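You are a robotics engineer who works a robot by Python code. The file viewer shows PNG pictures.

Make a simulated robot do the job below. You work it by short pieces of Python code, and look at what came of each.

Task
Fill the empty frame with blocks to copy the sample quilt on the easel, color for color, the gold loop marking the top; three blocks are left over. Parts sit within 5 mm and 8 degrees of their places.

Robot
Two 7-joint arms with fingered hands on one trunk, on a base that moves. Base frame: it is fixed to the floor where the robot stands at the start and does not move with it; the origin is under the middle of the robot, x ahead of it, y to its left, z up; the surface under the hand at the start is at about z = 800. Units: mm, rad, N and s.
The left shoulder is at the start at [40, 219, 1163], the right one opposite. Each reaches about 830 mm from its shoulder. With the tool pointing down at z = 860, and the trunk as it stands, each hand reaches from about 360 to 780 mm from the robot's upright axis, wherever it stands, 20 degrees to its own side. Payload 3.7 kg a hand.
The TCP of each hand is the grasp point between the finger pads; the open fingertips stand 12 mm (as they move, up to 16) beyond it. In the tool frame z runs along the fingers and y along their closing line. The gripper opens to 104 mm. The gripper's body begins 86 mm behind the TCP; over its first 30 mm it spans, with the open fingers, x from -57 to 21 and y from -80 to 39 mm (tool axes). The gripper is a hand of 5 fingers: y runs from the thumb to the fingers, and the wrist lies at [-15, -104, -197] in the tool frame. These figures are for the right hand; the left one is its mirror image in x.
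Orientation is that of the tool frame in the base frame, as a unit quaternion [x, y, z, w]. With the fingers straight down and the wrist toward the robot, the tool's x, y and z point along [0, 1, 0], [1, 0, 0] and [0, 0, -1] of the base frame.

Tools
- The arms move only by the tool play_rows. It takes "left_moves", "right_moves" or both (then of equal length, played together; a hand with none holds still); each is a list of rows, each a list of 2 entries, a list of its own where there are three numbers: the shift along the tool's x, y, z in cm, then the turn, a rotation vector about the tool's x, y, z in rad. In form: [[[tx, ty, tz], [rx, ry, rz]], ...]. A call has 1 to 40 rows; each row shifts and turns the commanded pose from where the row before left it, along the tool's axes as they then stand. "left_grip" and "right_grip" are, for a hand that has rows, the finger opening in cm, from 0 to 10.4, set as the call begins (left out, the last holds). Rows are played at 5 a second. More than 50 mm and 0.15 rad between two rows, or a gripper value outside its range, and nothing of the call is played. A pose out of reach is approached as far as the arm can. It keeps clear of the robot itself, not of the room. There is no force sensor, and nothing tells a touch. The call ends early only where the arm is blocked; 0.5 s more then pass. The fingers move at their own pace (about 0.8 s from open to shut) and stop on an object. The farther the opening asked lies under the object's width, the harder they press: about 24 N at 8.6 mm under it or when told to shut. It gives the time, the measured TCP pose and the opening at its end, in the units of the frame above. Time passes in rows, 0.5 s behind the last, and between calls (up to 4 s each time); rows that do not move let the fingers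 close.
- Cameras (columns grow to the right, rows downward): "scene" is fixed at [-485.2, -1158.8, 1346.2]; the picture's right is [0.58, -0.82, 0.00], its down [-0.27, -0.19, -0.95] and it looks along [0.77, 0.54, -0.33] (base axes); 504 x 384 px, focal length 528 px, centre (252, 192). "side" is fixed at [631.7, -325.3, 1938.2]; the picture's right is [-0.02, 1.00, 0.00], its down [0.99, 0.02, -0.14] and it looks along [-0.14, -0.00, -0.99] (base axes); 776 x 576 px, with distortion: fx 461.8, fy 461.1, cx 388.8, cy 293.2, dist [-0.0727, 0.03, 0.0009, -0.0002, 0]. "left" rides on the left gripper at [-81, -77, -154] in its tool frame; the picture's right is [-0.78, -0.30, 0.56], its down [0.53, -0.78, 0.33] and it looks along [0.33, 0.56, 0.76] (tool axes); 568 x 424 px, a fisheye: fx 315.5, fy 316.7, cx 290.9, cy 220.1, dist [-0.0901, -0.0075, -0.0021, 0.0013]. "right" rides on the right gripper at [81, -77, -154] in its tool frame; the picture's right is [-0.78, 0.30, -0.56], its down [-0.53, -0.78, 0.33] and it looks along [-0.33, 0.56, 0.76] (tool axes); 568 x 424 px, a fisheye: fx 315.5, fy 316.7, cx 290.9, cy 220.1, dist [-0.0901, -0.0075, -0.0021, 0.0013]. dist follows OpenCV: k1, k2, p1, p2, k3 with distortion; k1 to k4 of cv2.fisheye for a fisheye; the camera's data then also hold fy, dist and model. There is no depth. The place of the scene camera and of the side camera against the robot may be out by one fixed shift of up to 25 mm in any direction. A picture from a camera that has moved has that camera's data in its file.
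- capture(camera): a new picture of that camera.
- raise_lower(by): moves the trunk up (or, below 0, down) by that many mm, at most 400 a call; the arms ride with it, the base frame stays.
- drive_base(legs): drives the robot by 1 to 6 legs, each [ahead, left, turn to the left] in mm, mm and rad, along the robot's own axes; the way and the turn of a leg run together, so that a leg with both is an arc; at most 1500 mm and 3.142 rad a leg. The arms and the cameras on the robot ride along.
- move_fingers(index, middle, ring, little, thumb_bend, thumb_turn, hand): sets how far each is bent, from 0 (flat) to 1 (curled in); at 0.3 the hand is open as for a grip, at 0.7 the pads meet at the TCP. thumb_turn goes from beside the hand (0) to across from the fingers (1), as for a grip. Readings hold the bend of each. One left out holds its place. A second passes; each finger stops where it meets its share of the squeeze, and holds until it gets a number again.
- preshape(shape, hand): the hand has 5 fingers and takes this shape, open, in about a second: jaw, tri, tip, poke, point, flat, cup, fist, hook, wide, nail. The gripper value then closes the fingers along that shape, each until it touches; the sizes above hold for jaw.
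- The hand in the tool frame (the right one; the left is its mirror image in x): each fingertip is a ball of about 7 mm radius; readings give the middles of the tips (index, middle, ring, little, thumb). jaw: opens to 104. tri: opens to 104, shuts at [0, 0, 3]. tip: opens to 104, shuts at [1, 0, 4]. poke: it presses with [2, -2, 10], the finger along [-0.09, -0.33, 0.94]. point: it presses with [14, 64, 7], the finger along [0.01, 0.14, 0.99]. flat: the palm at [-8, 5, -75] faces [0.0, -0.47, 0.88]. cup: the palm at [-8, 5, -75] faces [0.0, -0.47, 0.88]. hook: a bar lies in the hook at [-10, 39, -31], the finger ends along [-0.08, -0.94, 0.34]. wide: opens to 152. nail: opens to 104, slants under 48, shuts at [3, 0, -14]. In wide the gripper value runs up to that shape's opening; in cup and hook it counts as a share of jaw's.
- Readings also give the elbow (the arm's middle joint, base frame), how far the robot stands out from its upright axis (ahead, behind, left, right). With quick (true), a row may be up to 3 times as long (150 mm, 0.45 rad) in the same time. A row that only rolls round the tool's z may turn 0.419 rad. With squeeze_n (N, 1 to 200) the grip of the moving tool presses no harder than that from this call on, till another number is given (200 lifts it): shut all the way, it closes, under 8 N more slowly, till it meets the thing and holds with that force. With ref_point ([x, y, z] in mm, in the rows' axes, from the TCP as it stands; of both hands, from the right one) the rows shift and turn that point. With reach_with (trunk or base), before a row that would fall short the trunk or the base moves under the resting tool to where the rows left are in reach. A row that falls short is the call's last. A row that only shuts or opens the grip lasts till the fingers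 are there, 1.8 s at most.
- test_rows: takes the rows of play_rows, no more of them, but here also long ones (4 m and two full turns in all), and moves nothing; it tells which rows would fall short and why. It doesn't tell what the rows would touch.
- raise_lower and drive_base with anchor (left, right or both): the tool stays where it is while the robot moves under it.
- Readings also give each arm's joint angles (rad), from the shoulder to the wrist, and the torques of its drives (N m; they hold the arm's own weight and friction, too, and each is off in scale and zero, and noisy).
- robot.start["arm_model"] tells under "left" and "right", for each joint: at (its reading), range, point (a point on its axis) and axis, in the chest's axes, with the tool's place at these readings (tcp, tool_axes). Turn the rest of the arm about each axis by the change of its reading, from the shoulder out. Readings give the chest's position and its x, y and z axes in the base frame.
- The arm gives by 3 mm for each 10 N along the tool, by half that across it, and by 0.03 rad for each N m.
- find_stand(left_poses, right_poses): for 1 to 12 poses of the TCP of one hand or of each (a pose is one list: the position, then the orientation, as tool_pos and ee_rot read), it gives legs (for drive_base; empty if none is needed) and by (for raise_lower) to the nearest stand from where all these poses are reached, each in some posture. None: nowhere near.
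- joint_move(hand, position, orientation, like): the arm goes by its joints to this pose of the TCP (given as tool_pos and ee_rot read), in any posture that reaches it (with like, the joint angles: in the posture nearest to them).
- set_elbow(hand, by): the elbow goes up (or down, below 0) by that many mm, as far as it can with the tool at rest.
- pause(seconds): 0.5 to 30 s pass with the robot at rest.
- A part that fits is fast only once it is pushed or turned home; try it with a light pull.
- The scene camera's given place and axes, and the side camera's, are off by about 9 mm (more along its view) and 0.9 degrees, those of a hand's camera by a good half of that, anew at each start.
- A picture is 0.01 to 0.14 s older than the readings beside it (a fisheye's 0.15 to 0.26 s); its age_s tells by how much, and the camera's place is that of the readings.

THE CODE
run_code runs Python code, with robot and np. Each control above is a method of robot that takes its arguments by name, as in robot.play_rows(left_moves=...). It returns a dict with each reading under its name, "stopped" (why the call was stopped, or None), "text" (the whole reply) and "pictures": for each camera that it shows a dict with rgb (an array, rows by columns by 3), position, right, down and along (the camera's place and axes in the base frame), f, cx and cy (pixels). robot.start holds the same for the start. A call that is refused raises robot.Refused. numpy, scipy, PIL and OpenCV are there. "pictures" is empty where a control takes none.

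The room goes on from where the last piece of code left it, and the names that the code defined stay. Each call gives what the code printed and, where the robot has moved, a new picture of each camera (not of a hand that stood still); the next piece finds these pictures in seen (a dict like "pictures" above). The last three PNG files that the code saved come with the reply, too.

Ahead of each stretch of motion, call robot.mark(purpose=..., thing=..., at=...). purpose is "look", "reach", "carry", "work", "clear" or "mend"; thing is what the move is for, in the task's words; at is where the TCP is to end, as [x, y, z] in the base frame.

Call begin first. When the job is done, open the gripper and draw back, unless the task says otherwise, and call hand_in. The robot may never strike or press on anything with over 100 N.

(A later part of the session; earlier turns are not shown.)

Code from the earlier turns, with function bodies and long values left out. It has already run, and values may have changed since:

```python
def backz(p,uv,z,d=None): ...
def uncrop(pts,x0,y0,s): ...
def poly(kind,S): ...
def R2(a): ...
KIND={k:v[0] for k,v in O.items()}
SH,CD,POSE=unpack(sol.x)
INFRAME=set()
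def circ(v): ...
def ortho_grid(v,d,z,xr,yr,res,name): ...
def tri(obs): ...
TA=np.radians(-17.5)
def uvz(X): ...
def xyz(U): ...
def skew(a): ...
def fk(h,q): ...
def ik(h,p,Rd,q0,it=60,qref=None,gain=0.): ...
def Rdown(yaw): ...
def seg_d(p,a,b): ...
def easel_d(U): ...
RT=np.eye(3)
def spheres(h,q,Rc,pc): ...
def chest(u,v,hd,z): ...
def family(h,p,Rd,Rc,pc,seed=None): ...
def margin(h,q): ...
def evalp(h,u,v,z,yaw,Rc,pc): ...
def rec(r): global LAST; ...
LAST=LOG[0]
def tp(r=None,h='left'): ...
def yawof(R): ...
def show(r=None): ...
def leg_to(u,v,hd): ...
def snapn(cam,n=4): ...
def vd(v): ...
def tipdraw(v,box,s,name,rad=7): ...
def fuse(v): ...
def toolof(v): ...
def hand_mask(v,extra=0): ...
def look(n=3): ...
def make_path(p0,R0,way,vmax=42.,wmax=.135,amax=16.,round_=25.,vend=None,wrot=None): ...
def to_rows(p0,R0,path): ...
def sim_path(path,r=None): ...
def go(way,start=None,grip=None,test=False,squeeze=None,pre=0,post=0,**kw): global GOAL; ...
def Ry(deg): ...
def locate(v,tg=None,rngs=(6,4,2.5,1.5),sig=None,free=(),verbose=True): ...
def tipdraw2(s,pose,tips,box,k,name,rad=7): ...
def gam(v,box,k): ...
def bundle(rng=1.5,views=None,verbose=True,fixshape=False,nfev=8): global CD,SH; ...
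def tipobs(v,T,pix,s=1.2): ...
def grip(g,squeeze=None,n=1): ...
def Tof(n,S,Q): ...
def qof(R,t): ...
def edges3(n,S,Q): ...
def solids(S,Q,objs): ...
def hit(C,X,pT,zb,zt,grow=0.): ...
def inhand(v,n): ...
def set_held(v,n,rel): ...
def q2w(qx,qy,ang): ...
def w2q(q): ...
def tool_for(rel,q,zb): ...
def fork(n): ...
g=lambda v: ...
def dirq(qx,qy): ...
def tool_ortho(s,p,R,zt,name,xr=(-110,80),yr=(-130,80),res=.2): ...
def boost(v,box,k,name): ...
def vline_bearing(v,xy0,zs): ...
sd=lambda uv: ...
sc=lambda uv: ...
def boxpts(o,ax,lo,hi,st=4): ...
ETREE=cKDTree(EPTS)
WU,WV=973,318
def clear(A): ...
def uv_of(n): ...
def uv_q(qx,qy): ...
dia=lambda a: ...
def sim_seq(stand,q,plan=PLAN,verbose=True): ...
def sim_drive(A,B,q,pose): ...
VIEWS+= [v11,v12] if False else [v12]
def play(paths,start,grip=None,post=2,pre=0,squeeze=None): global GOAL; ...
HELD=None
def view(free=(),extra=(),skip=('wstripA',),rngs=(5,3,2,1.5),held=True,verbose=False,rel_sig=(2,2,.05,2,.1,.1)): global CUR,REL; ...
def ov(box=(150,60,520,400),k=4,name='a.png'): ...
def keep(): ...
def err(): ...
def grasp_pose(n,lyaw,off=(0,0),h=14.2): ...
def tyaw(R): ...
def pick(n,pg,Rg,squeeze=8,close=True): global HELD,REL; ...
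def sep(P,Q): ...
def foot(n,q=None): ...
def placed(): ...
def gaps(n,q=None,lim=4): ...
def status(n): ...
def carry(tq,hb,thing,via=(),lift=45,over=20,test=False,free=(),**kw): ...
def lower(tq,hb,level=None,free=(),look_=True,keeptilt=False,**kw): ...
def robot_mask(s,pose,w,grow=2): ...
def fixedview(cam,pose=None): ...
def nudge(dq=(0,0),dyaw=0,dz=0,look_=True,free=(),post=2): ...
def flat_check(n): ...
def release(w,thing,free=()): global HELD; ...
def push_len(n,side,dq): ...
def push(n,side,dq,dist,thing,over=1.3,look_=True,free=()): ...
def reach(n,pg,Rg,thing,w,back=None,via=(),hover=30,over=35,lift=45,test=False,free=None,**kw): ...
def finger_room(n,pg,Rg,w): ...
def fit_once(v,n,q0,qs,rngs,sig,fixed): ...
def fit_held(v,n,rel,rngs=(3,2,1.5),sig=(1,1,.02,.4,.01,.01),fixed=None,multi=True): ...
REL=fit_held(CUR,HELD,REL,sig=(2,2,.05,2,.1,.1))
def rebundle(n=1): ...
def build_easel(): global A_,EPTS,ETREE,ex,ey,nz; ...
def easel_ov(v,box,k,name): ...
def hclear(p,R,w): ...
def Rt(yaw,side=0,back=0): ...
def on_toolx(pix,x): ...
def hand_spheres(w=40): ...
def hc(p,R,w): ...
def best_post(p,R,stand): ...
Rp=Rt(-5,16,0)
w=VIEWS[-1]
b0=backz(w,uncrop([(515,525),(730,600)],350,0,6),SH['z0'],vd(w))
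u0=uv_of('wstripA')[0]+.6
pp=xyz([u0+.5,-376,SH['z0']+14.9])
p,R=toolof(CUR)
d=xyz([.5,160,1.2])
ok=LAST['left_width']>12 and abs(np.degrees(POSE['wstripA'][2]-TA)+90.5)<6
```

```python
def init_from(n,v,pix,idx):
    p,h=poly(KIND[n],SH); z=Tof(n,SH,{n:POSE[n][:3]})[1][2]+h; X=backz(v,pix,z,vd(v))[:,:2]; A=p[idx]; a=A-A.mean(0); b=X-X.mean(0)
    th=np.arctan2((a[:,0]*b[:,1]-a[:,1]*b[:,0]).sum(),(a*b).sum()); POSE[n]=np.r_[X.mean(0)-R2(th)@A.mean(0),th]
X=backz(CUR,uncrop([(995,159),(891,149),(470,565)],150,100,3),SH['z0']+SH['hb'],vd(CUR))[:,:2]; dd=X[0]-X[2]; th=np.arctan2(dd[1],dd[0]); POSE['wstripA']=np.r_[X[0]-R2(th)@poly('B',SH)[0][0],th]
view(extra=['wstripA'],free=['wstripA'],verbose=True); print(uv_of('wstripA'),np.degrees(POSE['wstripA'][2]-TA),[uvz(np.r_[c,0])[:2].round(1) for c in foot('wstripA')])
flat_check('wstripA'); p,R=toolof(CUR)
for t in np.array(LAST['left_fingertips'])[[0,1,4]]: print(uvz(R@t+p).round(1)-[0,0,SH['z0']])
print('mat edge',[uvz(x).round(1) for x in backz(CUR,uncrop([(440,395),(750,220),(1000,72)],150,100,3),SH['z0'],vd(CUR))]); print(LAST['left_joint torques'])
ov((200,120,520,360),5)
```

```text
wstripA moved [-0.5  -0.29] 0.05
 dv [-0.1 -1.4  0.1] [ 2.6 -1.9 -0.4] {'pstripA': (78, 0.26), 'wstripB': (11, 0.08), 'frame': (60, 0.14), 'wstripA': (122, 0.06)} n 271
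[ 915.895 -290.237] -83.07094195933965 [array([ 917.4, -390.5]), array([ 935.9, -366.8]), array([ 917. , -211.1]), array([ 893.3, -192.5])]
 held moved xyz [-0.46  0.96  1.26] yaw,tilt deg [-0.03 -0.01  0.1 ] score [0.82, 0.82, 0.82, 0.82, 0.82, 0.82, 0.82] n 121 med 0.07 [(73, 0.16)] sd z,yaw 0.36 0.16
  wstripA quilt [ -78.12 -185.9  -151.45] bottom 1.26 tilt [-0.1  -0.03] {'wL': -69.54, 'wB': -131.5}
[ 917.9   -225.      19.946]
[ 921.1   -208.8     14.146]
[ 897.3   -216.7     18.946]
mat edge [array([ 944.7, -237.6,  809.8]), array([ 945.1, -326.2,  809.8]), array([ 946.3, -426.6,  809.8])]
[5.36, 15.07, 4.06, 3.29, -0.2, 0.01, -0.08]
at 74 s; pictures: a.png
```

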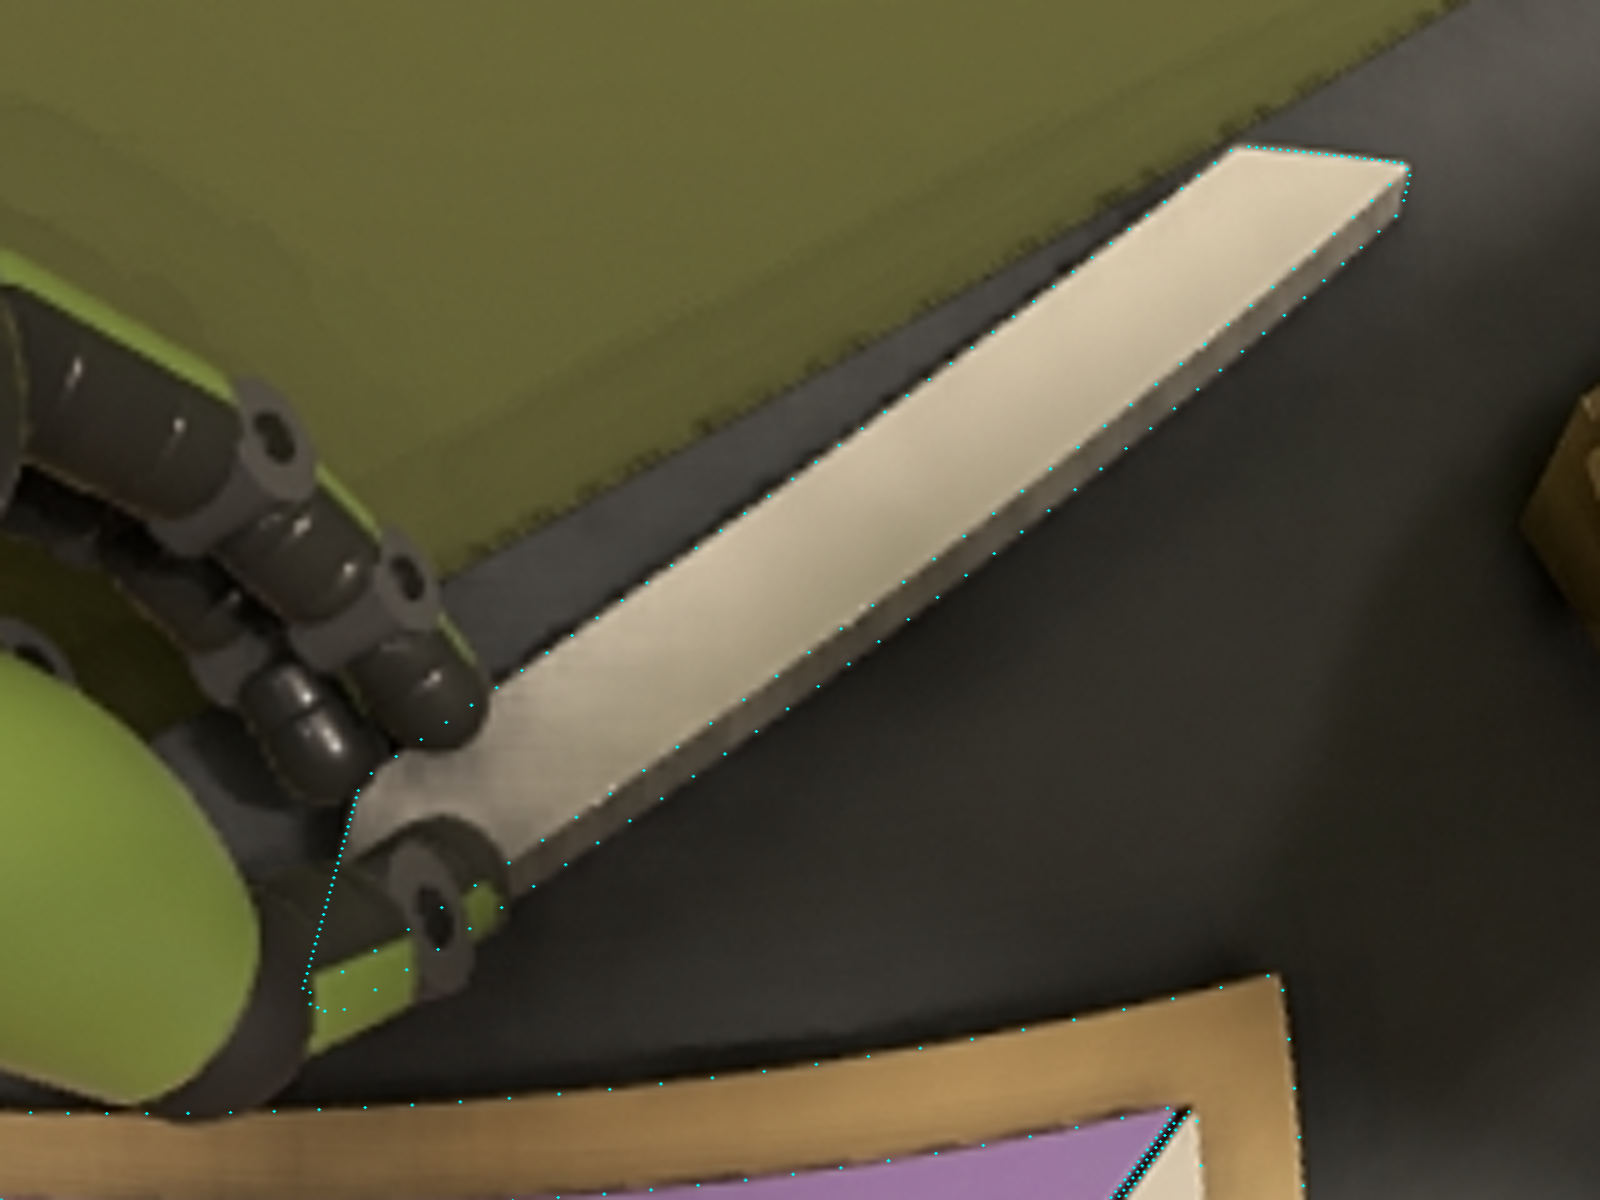

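```python
p,R=toolof(CUR); p=p-[0,0,3.3]   # the arm is pushed up by about this much
pg,Rg=grasp_pose('wstripA',90,off=(-3,-8),h=13.0); print(uvz(pg),tyaw(Rg),hclear(pg,Rg,44))
way=[(p+xyz([-2,0,20]),R),(pg+[0,0,22],Rg)]
for pz,Rz in make_path(p,R,way,vmax=25,round_=10,amax=7,vend=5): print(uvz(pz).round(),hclear(pz,Rz,44))
```

```text
[ 908.088 -288.164  822.754] 6.9 easel 13(18) far 6(12) mat 16(15)
[ 908. -216.  830.] easel 98(18) far 3(12) mat 23(14)
[ 907. -216.  840.] easel 100(18) far 4(12) mat 33(14)
[ 907. -229.  846.] easel 79(18) far 5(12) mat 39(14)
[ 907. -249.  846.] easel 51(18) far 5(12) mat 40(14)
[ 908. -266.  845.] easel 38(18) far 6(12) mat 39(15)
[ 908. -278.  845.] easel 28(18) far 6(12) mat 38(15)
[ 908. -285.  845.] easel 24(18) far 6(12) mat 38(15)
[ 908. -288.  845.] easel 24(0) far 6(12) mat 38(15)
at 74 s; pictures: none, as the robot has not moved
```

```python
p1=p+xyz([-5,0,22])
robot.mark(purpose='clear',thing='white border strip',at=[*p1.round()])
go([(p+xyz([0,0,12]),R),(p1,R)],start=(p,R),amax=8,round_=6,grip=2.6)
robot.mark(purpose='reach',thing='white border strip',at=[*pg.round()])
go([(pg+[0,0,22],Rg)],start=(p1,R),vmax=25,amax=7,vend=5,grip=4.4,post=2); show()
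view(extra=['wstripA'],free=['wstripA'],rngs=(8,5,3,2,1.5),verbose=True); err(); print(uv_of('wstripA'),np.degrees(POSE['wstripA'][2]-TA),hclear(*toolof(CUR),44))
ov((150,100,568,424),3)
```

```text
t 76.6 stopped None | tcp [ 779.9 -547.7  843.3] uvz [ 908.5 -287.8  843.3] yaw 6.79 tilt [ 0.48 -0.05] w 43.6
  q [ 0.71  0.87 -0.29  1.01  0.35 -1.27  0.88] elbow [ 571. -103. 1019.] base [  90. -202.] -56.0 chest z 1163.6 {'far': 5, 'left': 354, 'easel': 24, 'table': 115}
  tips [[-8.1, 29.3, 4.1], [8.9, 29.5, 4.3], [25.2, -6.5, -56.0], [37.0, -8.7, -61.4], [0.0, -30.1, 3.1]] [0.53, 0.53, 0.95, 0.96, 0.54, 1.0]
   wstripA moved [-0.4   0.71] -0.25
 dv [ 1.2 -1.3 -0.6] [2.1 2.4 1.6] {'pstripA': (68, 0.07), 'wstripB': (2, 0.09), 'frame': (112, 0.08), 'wstripA': (100, 0.08)} n 282
 track err [ 0.31 -1.01 -1.24] [ 9.7 -1.1 -0.3] tq [4.81, -0.41, 0.51]
[ 915.295 -289.678] -83.32229165408884 easel 22(0) far 6(12) mat 37(15)
at 77 s; pictures: scene, left, side, a.png
```

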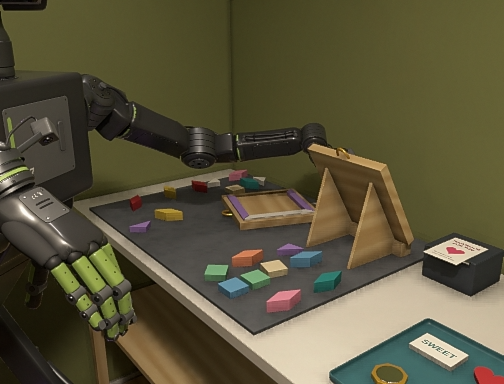

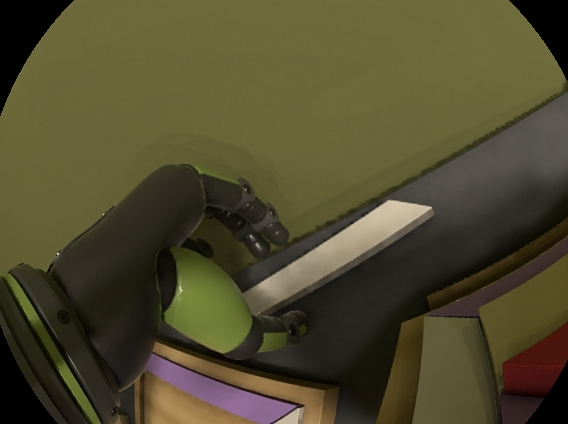

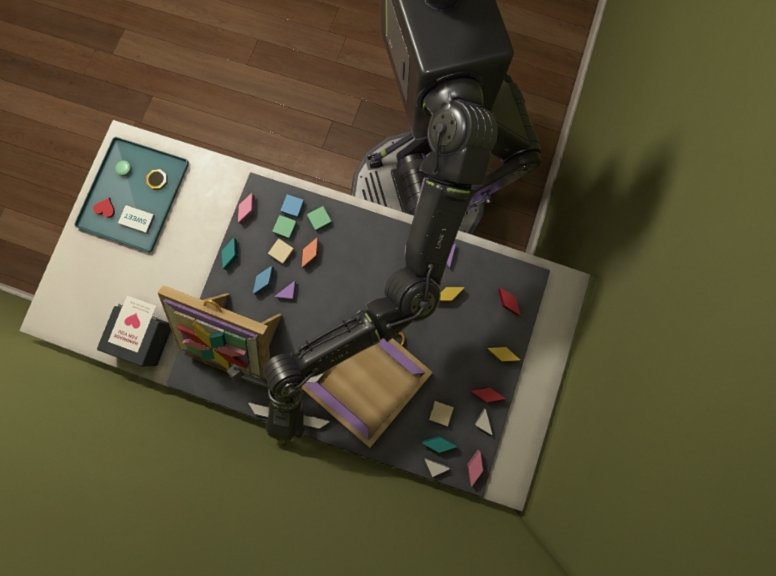

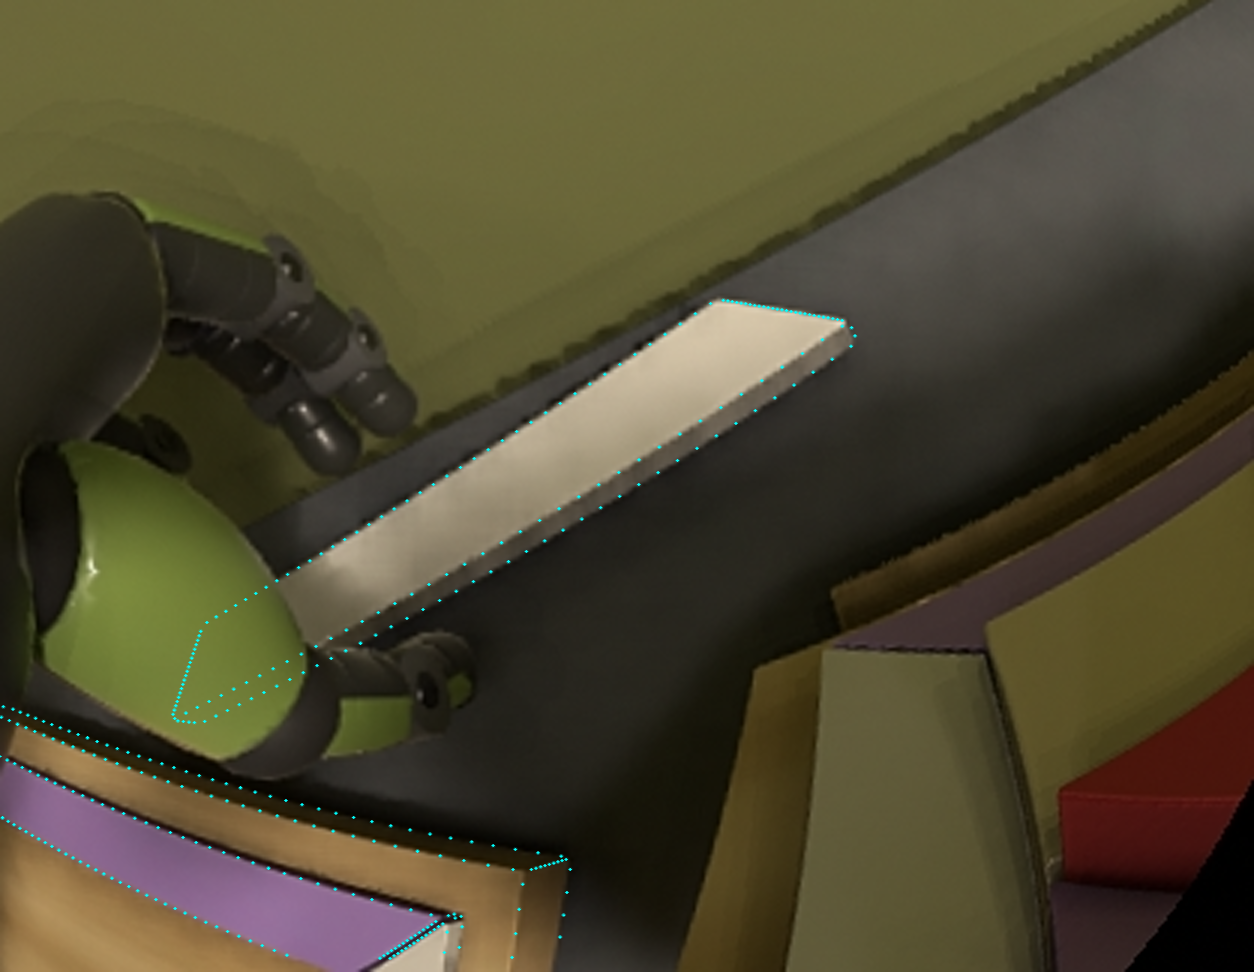

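```python
def pick(n,pg,Rg,squeeze=8,close=True,**kw):
    global HELD,REL
    go([(pg,Rg)],start=toolof(CUR),amax=8,vend=5,post=1); print(' tq',LAST['left_joint torques'][3:6],'z',round(tp()[0][2]-SH['z0'],1))
    if not close: return
    grip(0,squeeze); fork(n)
    tips=np.array(LAST['left_fingertips']); 
    view(free=[n],**kw); err(); REL=inhand(CUR,n); HELD=n
    print(' width',LAST['left_width'],'tips',tips[[0,1,4]].tolist(),'rel',REL[1].round(2))
pg,Rg=grasp_pose('wstripA',90,off=(-2,-7),h=13.0); print(hclear(pg,Rg,44))
pick('wstripA',pg,Rg,extra=['wstripA'],rngs=(12,8,5,3,2,1.5)); ov((150,100,568,424),3)
```

```text
easel 13(18) far 6(12) mat 16(15)
 tq [4.88, -0.42, 0.41] z 13.0
   wstripA moved [-7.98  1.25] 2.6
 dv [-0.2 -0.7 -0.3] [2.8 1.1 0.8] {'wstripB': (1, 0.21), 'wstripA': (91, 0.07)} n 214
 track err [-0.26  0.74  0.95] [-1.9  1.3  3.9] tq [4.65, -0.47, 0.36]
 width 18.7 tips [[-8.2, 14.1, 3.5], [9.3, 14.3, 3.8], [-0.2, -20.1, 3.1]] rel [-2.92 -1.18 13.95]
at 79 s; pictures: scene, left, side, a.png
```

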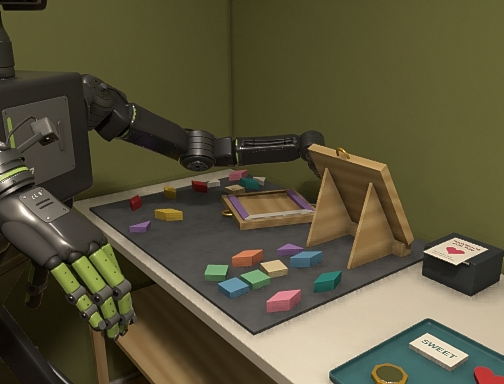

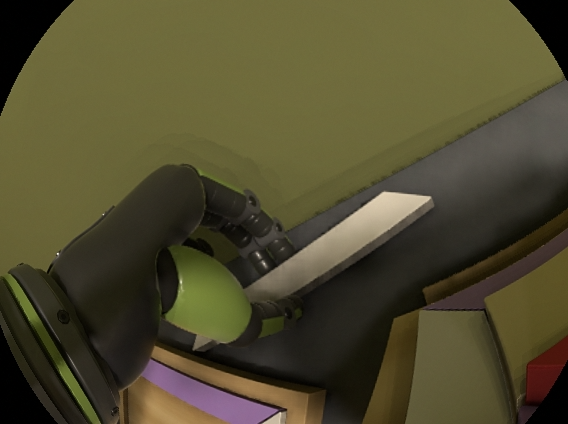

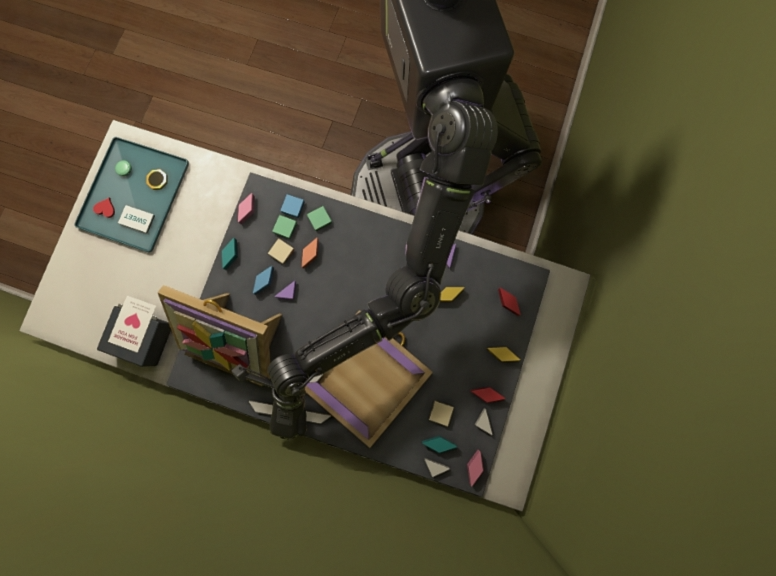

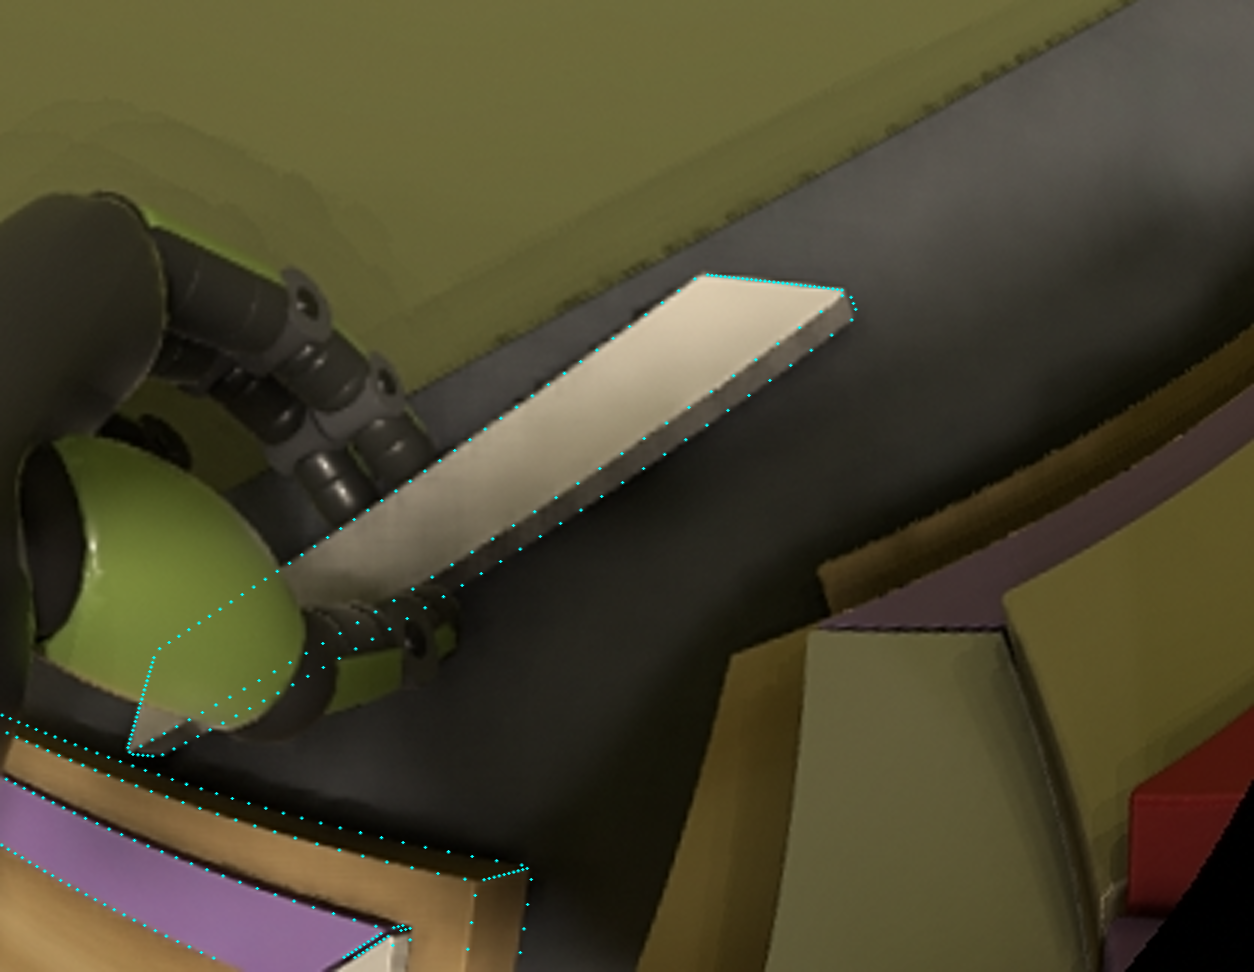

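```python
SB_=SH['Fi']/2-SH['w']/2; tq=q2w(SB_-.3,0,90); print(gaps('wstripA',tq))
def held_clear(path):
    E=edges3(HELD,SH,{HELD:np.array([0,0,0,0.])}); X=np.concatenate([E[:,0]*t+E[:,1]*(1-t) for t in(0,.25,.5,.75)]); e=f=999
    for p,R in path:
        U=((X@REL[0].T+REL[1])@R.T+p)@RT.T; e=min(e,ETREE.query(U)[0].min()); f=min(f,(WU-U[:,0]).min())
    return round(e),round(f)
p,R=toolof(CUR); ph,Rh=tool_for(REL,tq,SH['z0']+36)
via=[(xyz([868,-200,SH['z0']+62]),Ry(-8)),(xyz([825,-120,SH['z0']+68]),Ry(-62))]
way=[(p+xyz([-3,3,42]),R)]+via+[(ph+[0,0,18],Rh),(ph,Rh)]; kw=dict(vmax=36,round_=30,amax=9,vend=6)
path=make_path(p,R,way,**kw); print(held_clear(path)); go(way,start=(p,R),test=True,**kw)
for pz,Rz in path[:10]: print(uvz(pz).round(),tyaw(Rz),hclear(pz,Rz,20))
```

```text
{'pstripA': 1.53, 'pstripB': 0.96, 'wR': 0.3, 'wT': 1.53, 'wB': 1.53}
(28, 43)
23 rows every row is in reach (np.True_, 0.28, {'far': 7, 'left': 164, 'easel': 16, 'table': 110}, array([ 0.28,  1.29, -0.02,  0.61,  1.81, -1.72, -1.89]))
[ 908. -287.  830.] 6.9 easel 16(18) far 13(12) mat 23(15)
[ 907. -286.  844.] 6.9 easel 22(18) far 14(12) mat 37(15)
[ 903. -279.  863.] 5.9 easel 32(18) far 17(12) mat 57(15)
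[ 891. -252.  868.] 1.1 easel 30(18) far 29(12) mat 61(15)
[ 877. -220.  870.] -4.5 easel 40(18) far 42(12) mat 64(15)
[ 865. -195.  872.] -11.6 easel 69(18) far 53(12) mat 65(15)
[ 859. -184.  873.] -19.0 easel 93(18) far 59(12) mat 66(15)
[ 853. -173.  874.] -26.5 easel 117(18) far 66(12) mat 67(15)
[ 847. -161.  875.] -34.0 easel 143(18) far 74(12) mat 68(15)
[ 841. -150.  875.] -41.5 easel 165(13) far 77(17) mat 69(15)
at 79 s; pictures: scene, side
```

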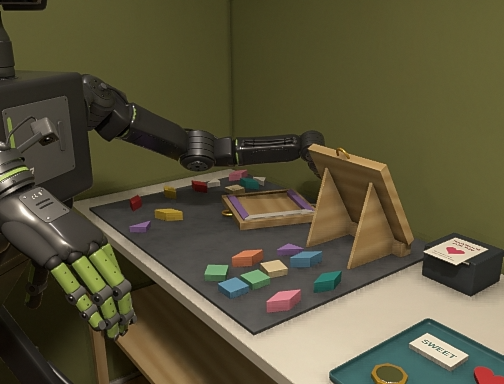

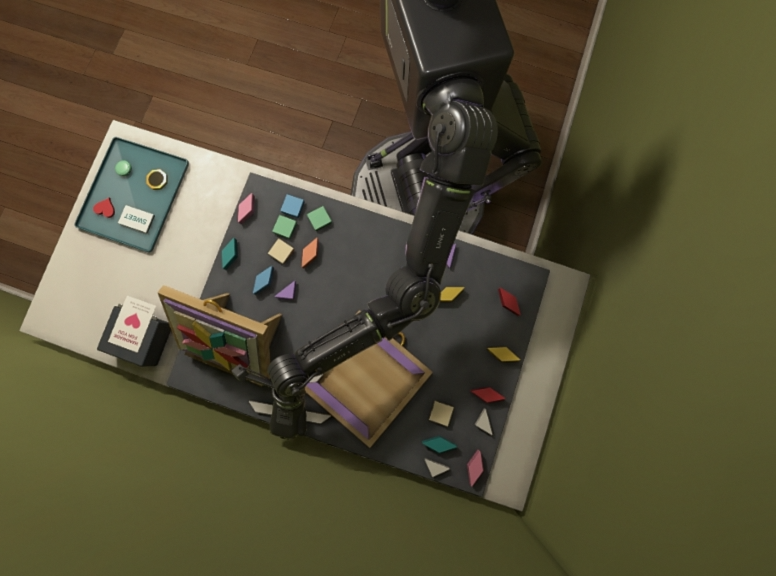

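```python
robot.mark(purpose='carry',thing='white border strip',at=[*(ph-[0,0,15]).round()])
go(way,start=(p,R),post=2,**kw); show(); view(free=['pstripB'],skip=()); err(); status(HELD); status('pstripB'); ov()
```

```text
t 85.1 stopped None | tcp [ 750.9 -305.5  858.1] uvz [808.  -65.6 858.1] yaw -114.23 tilt [-0.03  0.26] w 16.4
  q [ 0.35  1.27 -0.    0.56  1.72 -1.75 -1.92] elbow [ 572.   19. 1084.] base [  90. -202.] -56.0 chest z 1164.3 {'far': 51, 'left': 232, 'easel': 230, 'table': 179}
  tips [[-9.0, 14.0, 3.9], [8.7, 13.8, 3.8], [24.7, -4.2, -64.7], [37.5, -5.5, -71.2], [1.3, -16.8, 2.9]] [0.64, 0.64, 1.0, 1.0, 0.63, 1.0]
   pstripB moved [0.81 0.25] -0.05
 dv [1.1 0.2 0.2] [-1.8  1.1  1. ] {'pstripA': (3, 0.22), 'pstripB': (38, 0.06), 'frame': (151, 0.26)} n 435
 held moved xyz [0.43 0.13 0.73] yaw,tilt deg [-0.53  1.04  0.03] score [0.78, 0.19, 0.78, 0.78, 0.31, 0.78, 0.78] n 99 med 0.11 [(69, 0.19), (47, 0.46)] sd z,yaw 0.14 0.09
 track err [ 1.07  1.05 -2.78] [-6.3  3.6 -4.6] tq [3.15, 0.74, -0.33]
  wstripA quilt [92.09 -0.44 89.21] bottom 33.93 tilt [-0.37 -0.61] {'pstripA': 1.42, 'pstripB': 2.32, 'wR': -2.86, 'wT': 2.13, 'wB': 0.95}
  pstripB quilt [  1.81  89.83 179.95] bottom 15.24 tilt None {'wstripB': 3.56, 'wR': -0.29, 'wL': 3.35, 'wT': 0.7}
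at 85 s; pictures: scene, left, side, a.png
```

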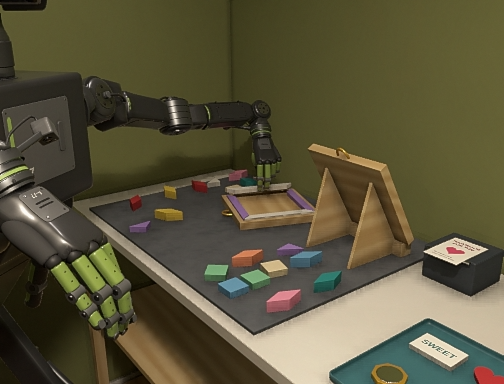

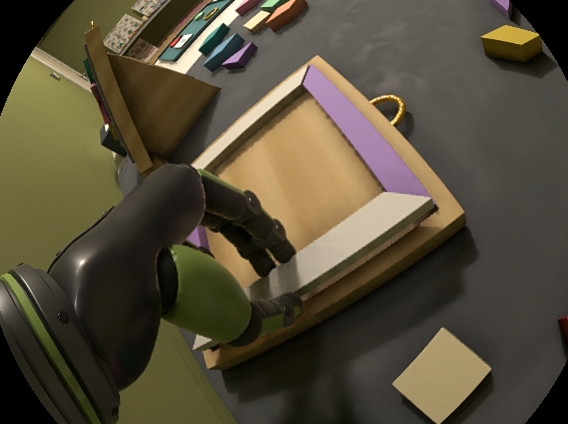

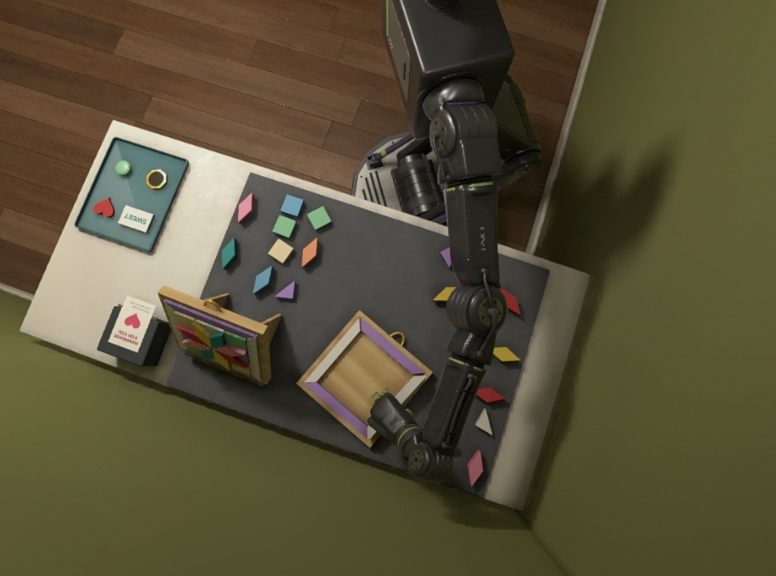

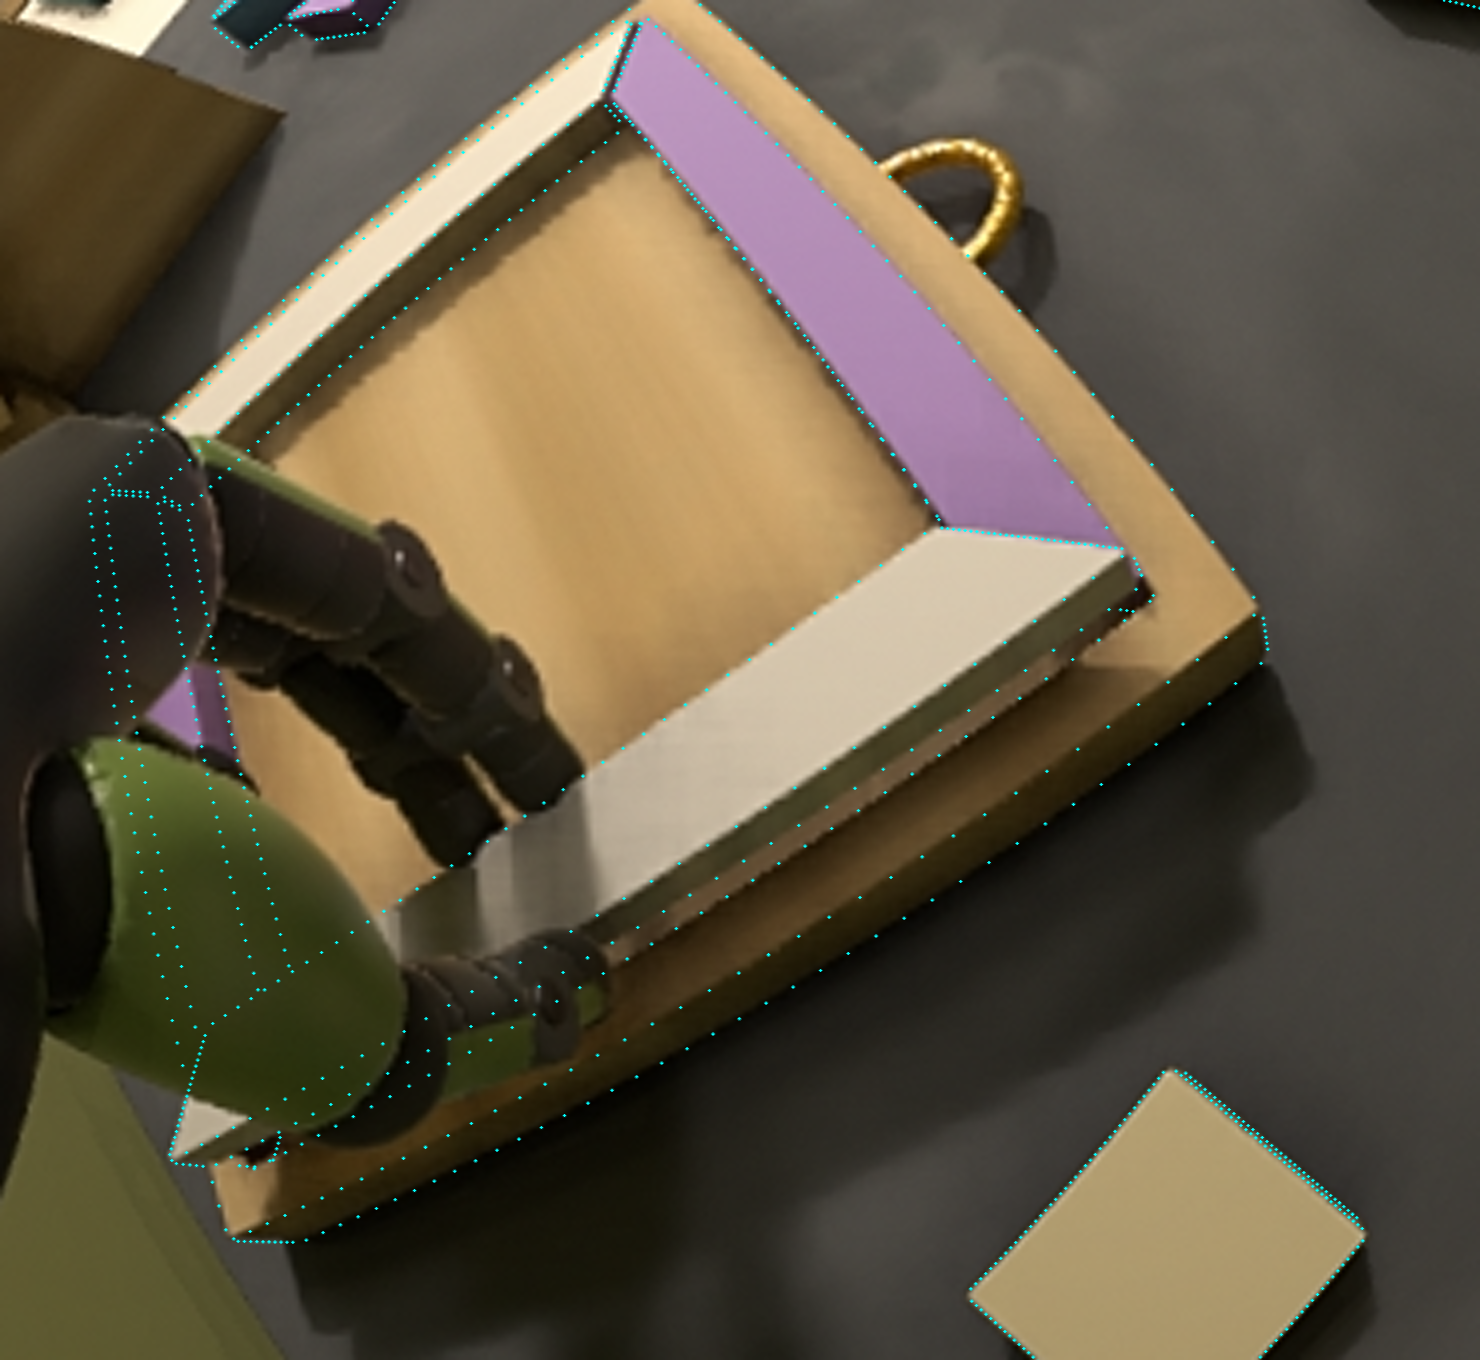

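```python
import inspect
print(SH, SB_)
for n in INFRAME:
    if '@' not in n: print(n,w2q(POSE[n]).round(2))
status('wstripA')
ov((60,20,568,424),3)
```

```text
{'z0': np.float64(809.7543522696138), 'sd': np.float64(44.89097665247932), 'hd': np.float64(23.489189483869932), 'ss': np.float64(45.28319838984162), 'hs': np.float64(15.367033107070448), 'st': np.float64(44.886085036212904), 'ht': np.float64(15.487952952990641), 'L': np.float64(199.40788380986842), 'w': np.float64(21.24637608062632), 'hb': np.float64(11.476072449335962), 'Fo': np.float64(227.15543920974446), 'Fi': np.float64(202.47267653285886), 'hf': np.float64(21.6649555789656), 'ff': np.float64(15.240074084782023)} 90.61315022611626
pstripB [  1.81  89.83 179.95]
wstripB [-90.32  -1.16 -89.99]
pstripA [  0.45 -90.44  -0.02]
  wstripA quilt [92.09 -0.44 89.21] bottom 33.93 tilt [-0.37 -0.61] {'pstripA': 1.42, 'pstripB': 2.32, 'wR': -2.86, 'wT': 2.13, 'wB': 0.95}
at 85 s; pictures: a.png
```

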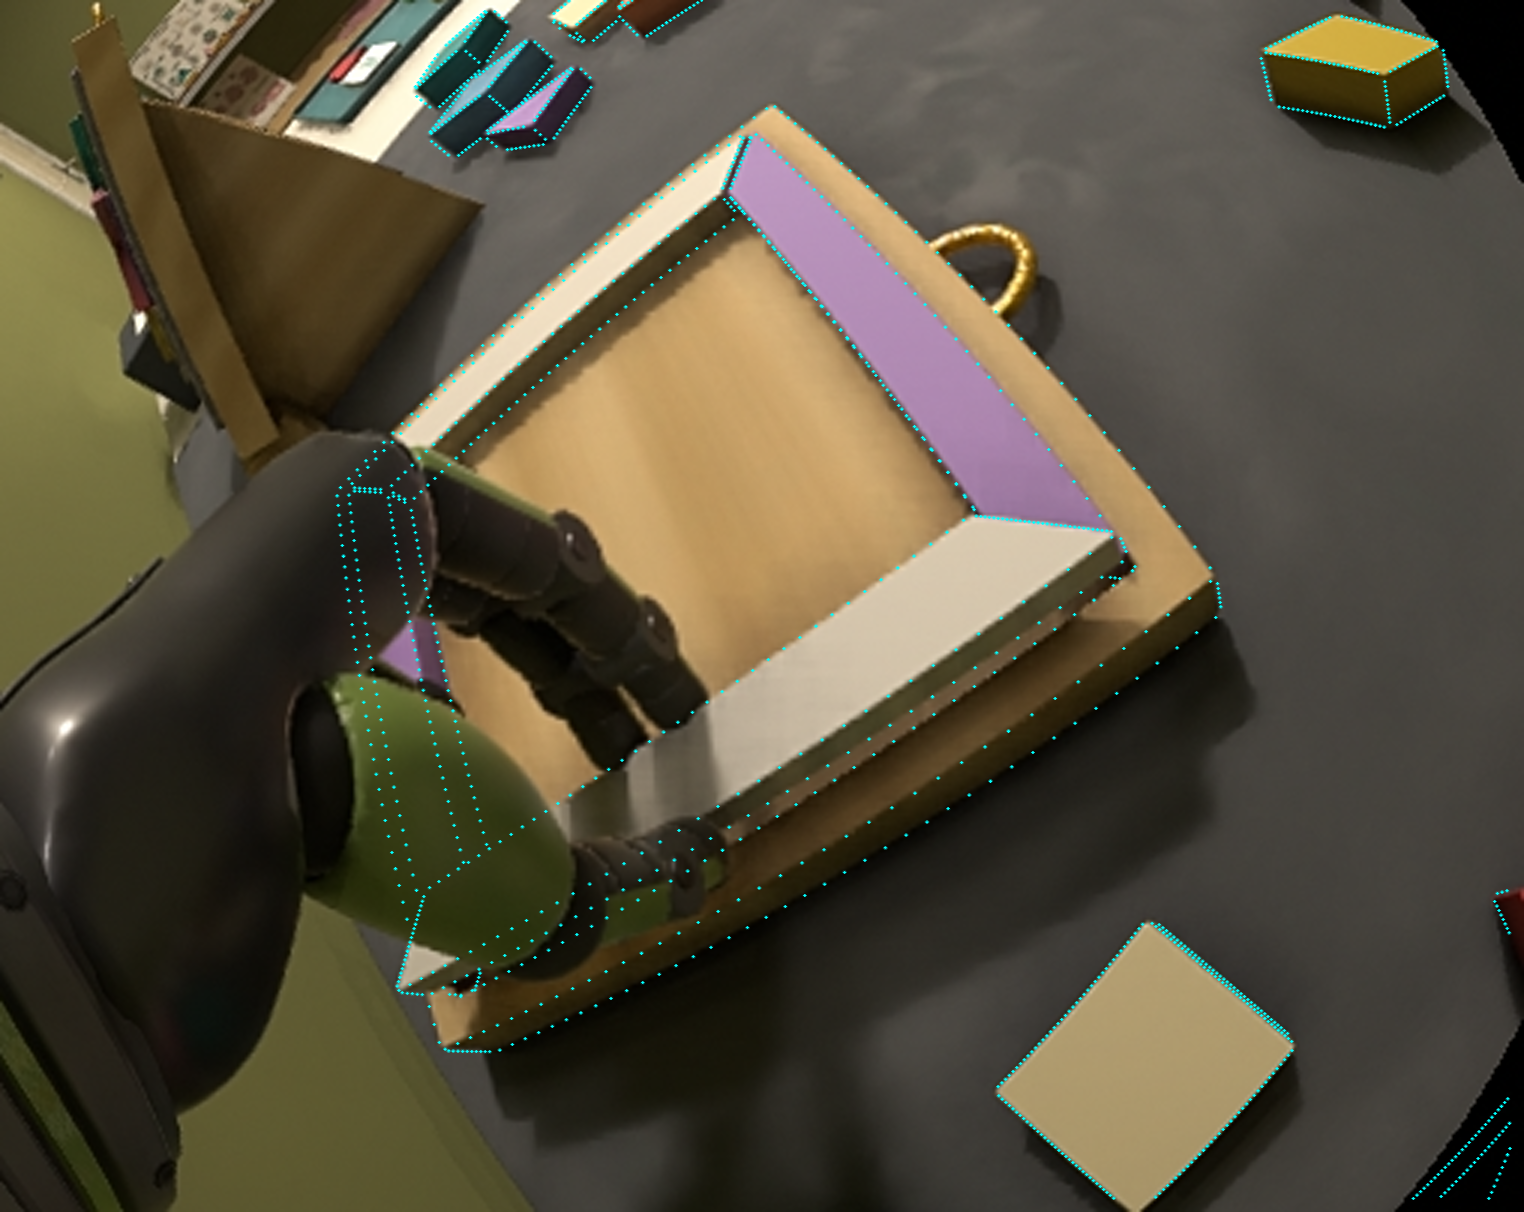

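```python
POSE['pstripB']=q2w(1.1,90.3,180)
keep(); rebundle()
REL=fit_held(CUR,HELD,REL,rngs=(3,2,1.5),sig=(2,2,.05,2,.1,.1)); status(HELD)
SB_=SH['Fi']/2-SH['w']/2
for dx in(-.8,.2):
  for y in(-.5,0,.5): print(dx,y,gaps('wstripA',q2w(SB_+dx,y,90)))
```

```text
{'z0': 809.75, 'sd': 44.9, 'hd': 23.5, 'ss': 45.25, 'hs': 15.38, 'st': 44.89, 'ht': 15.49, 'L': 199.42, 'w': 21.25, 'hb': 11.48, 'Fo': 227.05, 'Fi': 202.51, 'hf': 21.68, 'ff': 15.23}
 med [0.11, 0.1, 0.08, 0.14, 0.08, 0.13, 0.09, 0.08, 0.1, 0.09, 0.09, 0.1, 0.08, 0.1, 0.09, 0.08, 0.07, 0.08] left [ 6.77 -0.19 -2.79] [-4.4 -5.2 -1.7] sd z0 0.53 frame [ 690.9  -373.54] -39.18
 tips [-0.  -0.1  0.3  0.2  0.1  0.8 -1.5 -0.5  0.3  0.4  1.   0.6 -1.2 -0.4  0.1  1.2  0.4  1.1 -1.   1.   0.3  1.   1.1 -0.8 -0.4 -0.5]
 held moved xyz [-0.08 -0.05 -0.17] yaw,tilt deg [ 0.02  0.01 -0.07] score [0.73, 0.16, 0.94, 0.26, 0.27, 0.73, 0.92] n 65 med 0.1 [(69, 0.19), (47, 0.48)] sd z,yaw 0.14 0.09
  wstripA quilt [92.35 -0.32 89.3 ] bottom 34.14 tilt [-0.55 -0.54] {'pstripA': 1.81, 'pstripB': 3.2, 'wR': -2.93, 'wT': 2.0, 'wB': 1.11}
-0.8 -0.5 {'pstripA': 0.83, 'pstripB': 0.96, 'wR': 0.8, 'wT': 2.04, 'wB': 1.04}
-0.8 0 {'pstripA': 1.18, 'pstripB': 0.61, 'wR': 0.8, 'wT': 1.54, 'wB': 1.54}
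-0.8 0.5 {'pstripA': 1.53, 'pstripB': 0.25, 'wR': 0.8, 'wT': 1.04, 'wB': 2.04}
0.2 -0.5 {'pstripA': 1.53, 'pstripB': 1.67, 'wR': -0.2, 'wT': 2.04, 'wB': 1.04}
0.2 0 {'pstripA': 1.89, 'pstripB': 1.31, 'wR': -0.2, 'wT': 1.54, 'wB': 1.54}
0.2 0.5 {'pstripA': 2.24, 'pstripB': 0.96, 'wR': -0.2, 'wT': 1.04, 'wB': 2.04}
at 85 s; pictures: none, as the robot has not moved
```

```python
robot.mark(purpose='carry',thing='white strip',at=[*tool_for(REL,q2w(SB_,-.4,90),SH['z0']+21)[0].round()])
lower(q2w(SB_+.2,-.4,90),25,level=30)
ov((60,20,568,424),3)
```

```text
dv [0.6 0.8 0.2] [-2.5  1.3  0.5] {'pstripA': (2, 0.38), 'pstripB': (77, 0.36)} n 441
 held moved xyz [-0.18 -0.14 -0.7 ] yaw,tilt deg [-0.41 -1.8  -0.8 ] score [0.74, 0.74, 0.74, 0.7, 0.16, 0.74, 0.74] n 95 med 0.1 [(69, 0.07), (50, 0.16)] sd z,yaw 0.12 0.07
 track err [ 0.41 -0.2   1.31] [ 1.1 -3.8 -3.2] tq [3.11, 0.83, -0.25]
  wstripA quilt [90.77 -0.83 89.4 ] bottom 25.61 tilt [0.68 1.9 ] {'pstripA': 0.46, 'pstripB': 2.36, 'wR': -1.18, 'wT': 2.49, 'wB': 0.61}
at 87 s; pictures: scene, left, side, a.png
```

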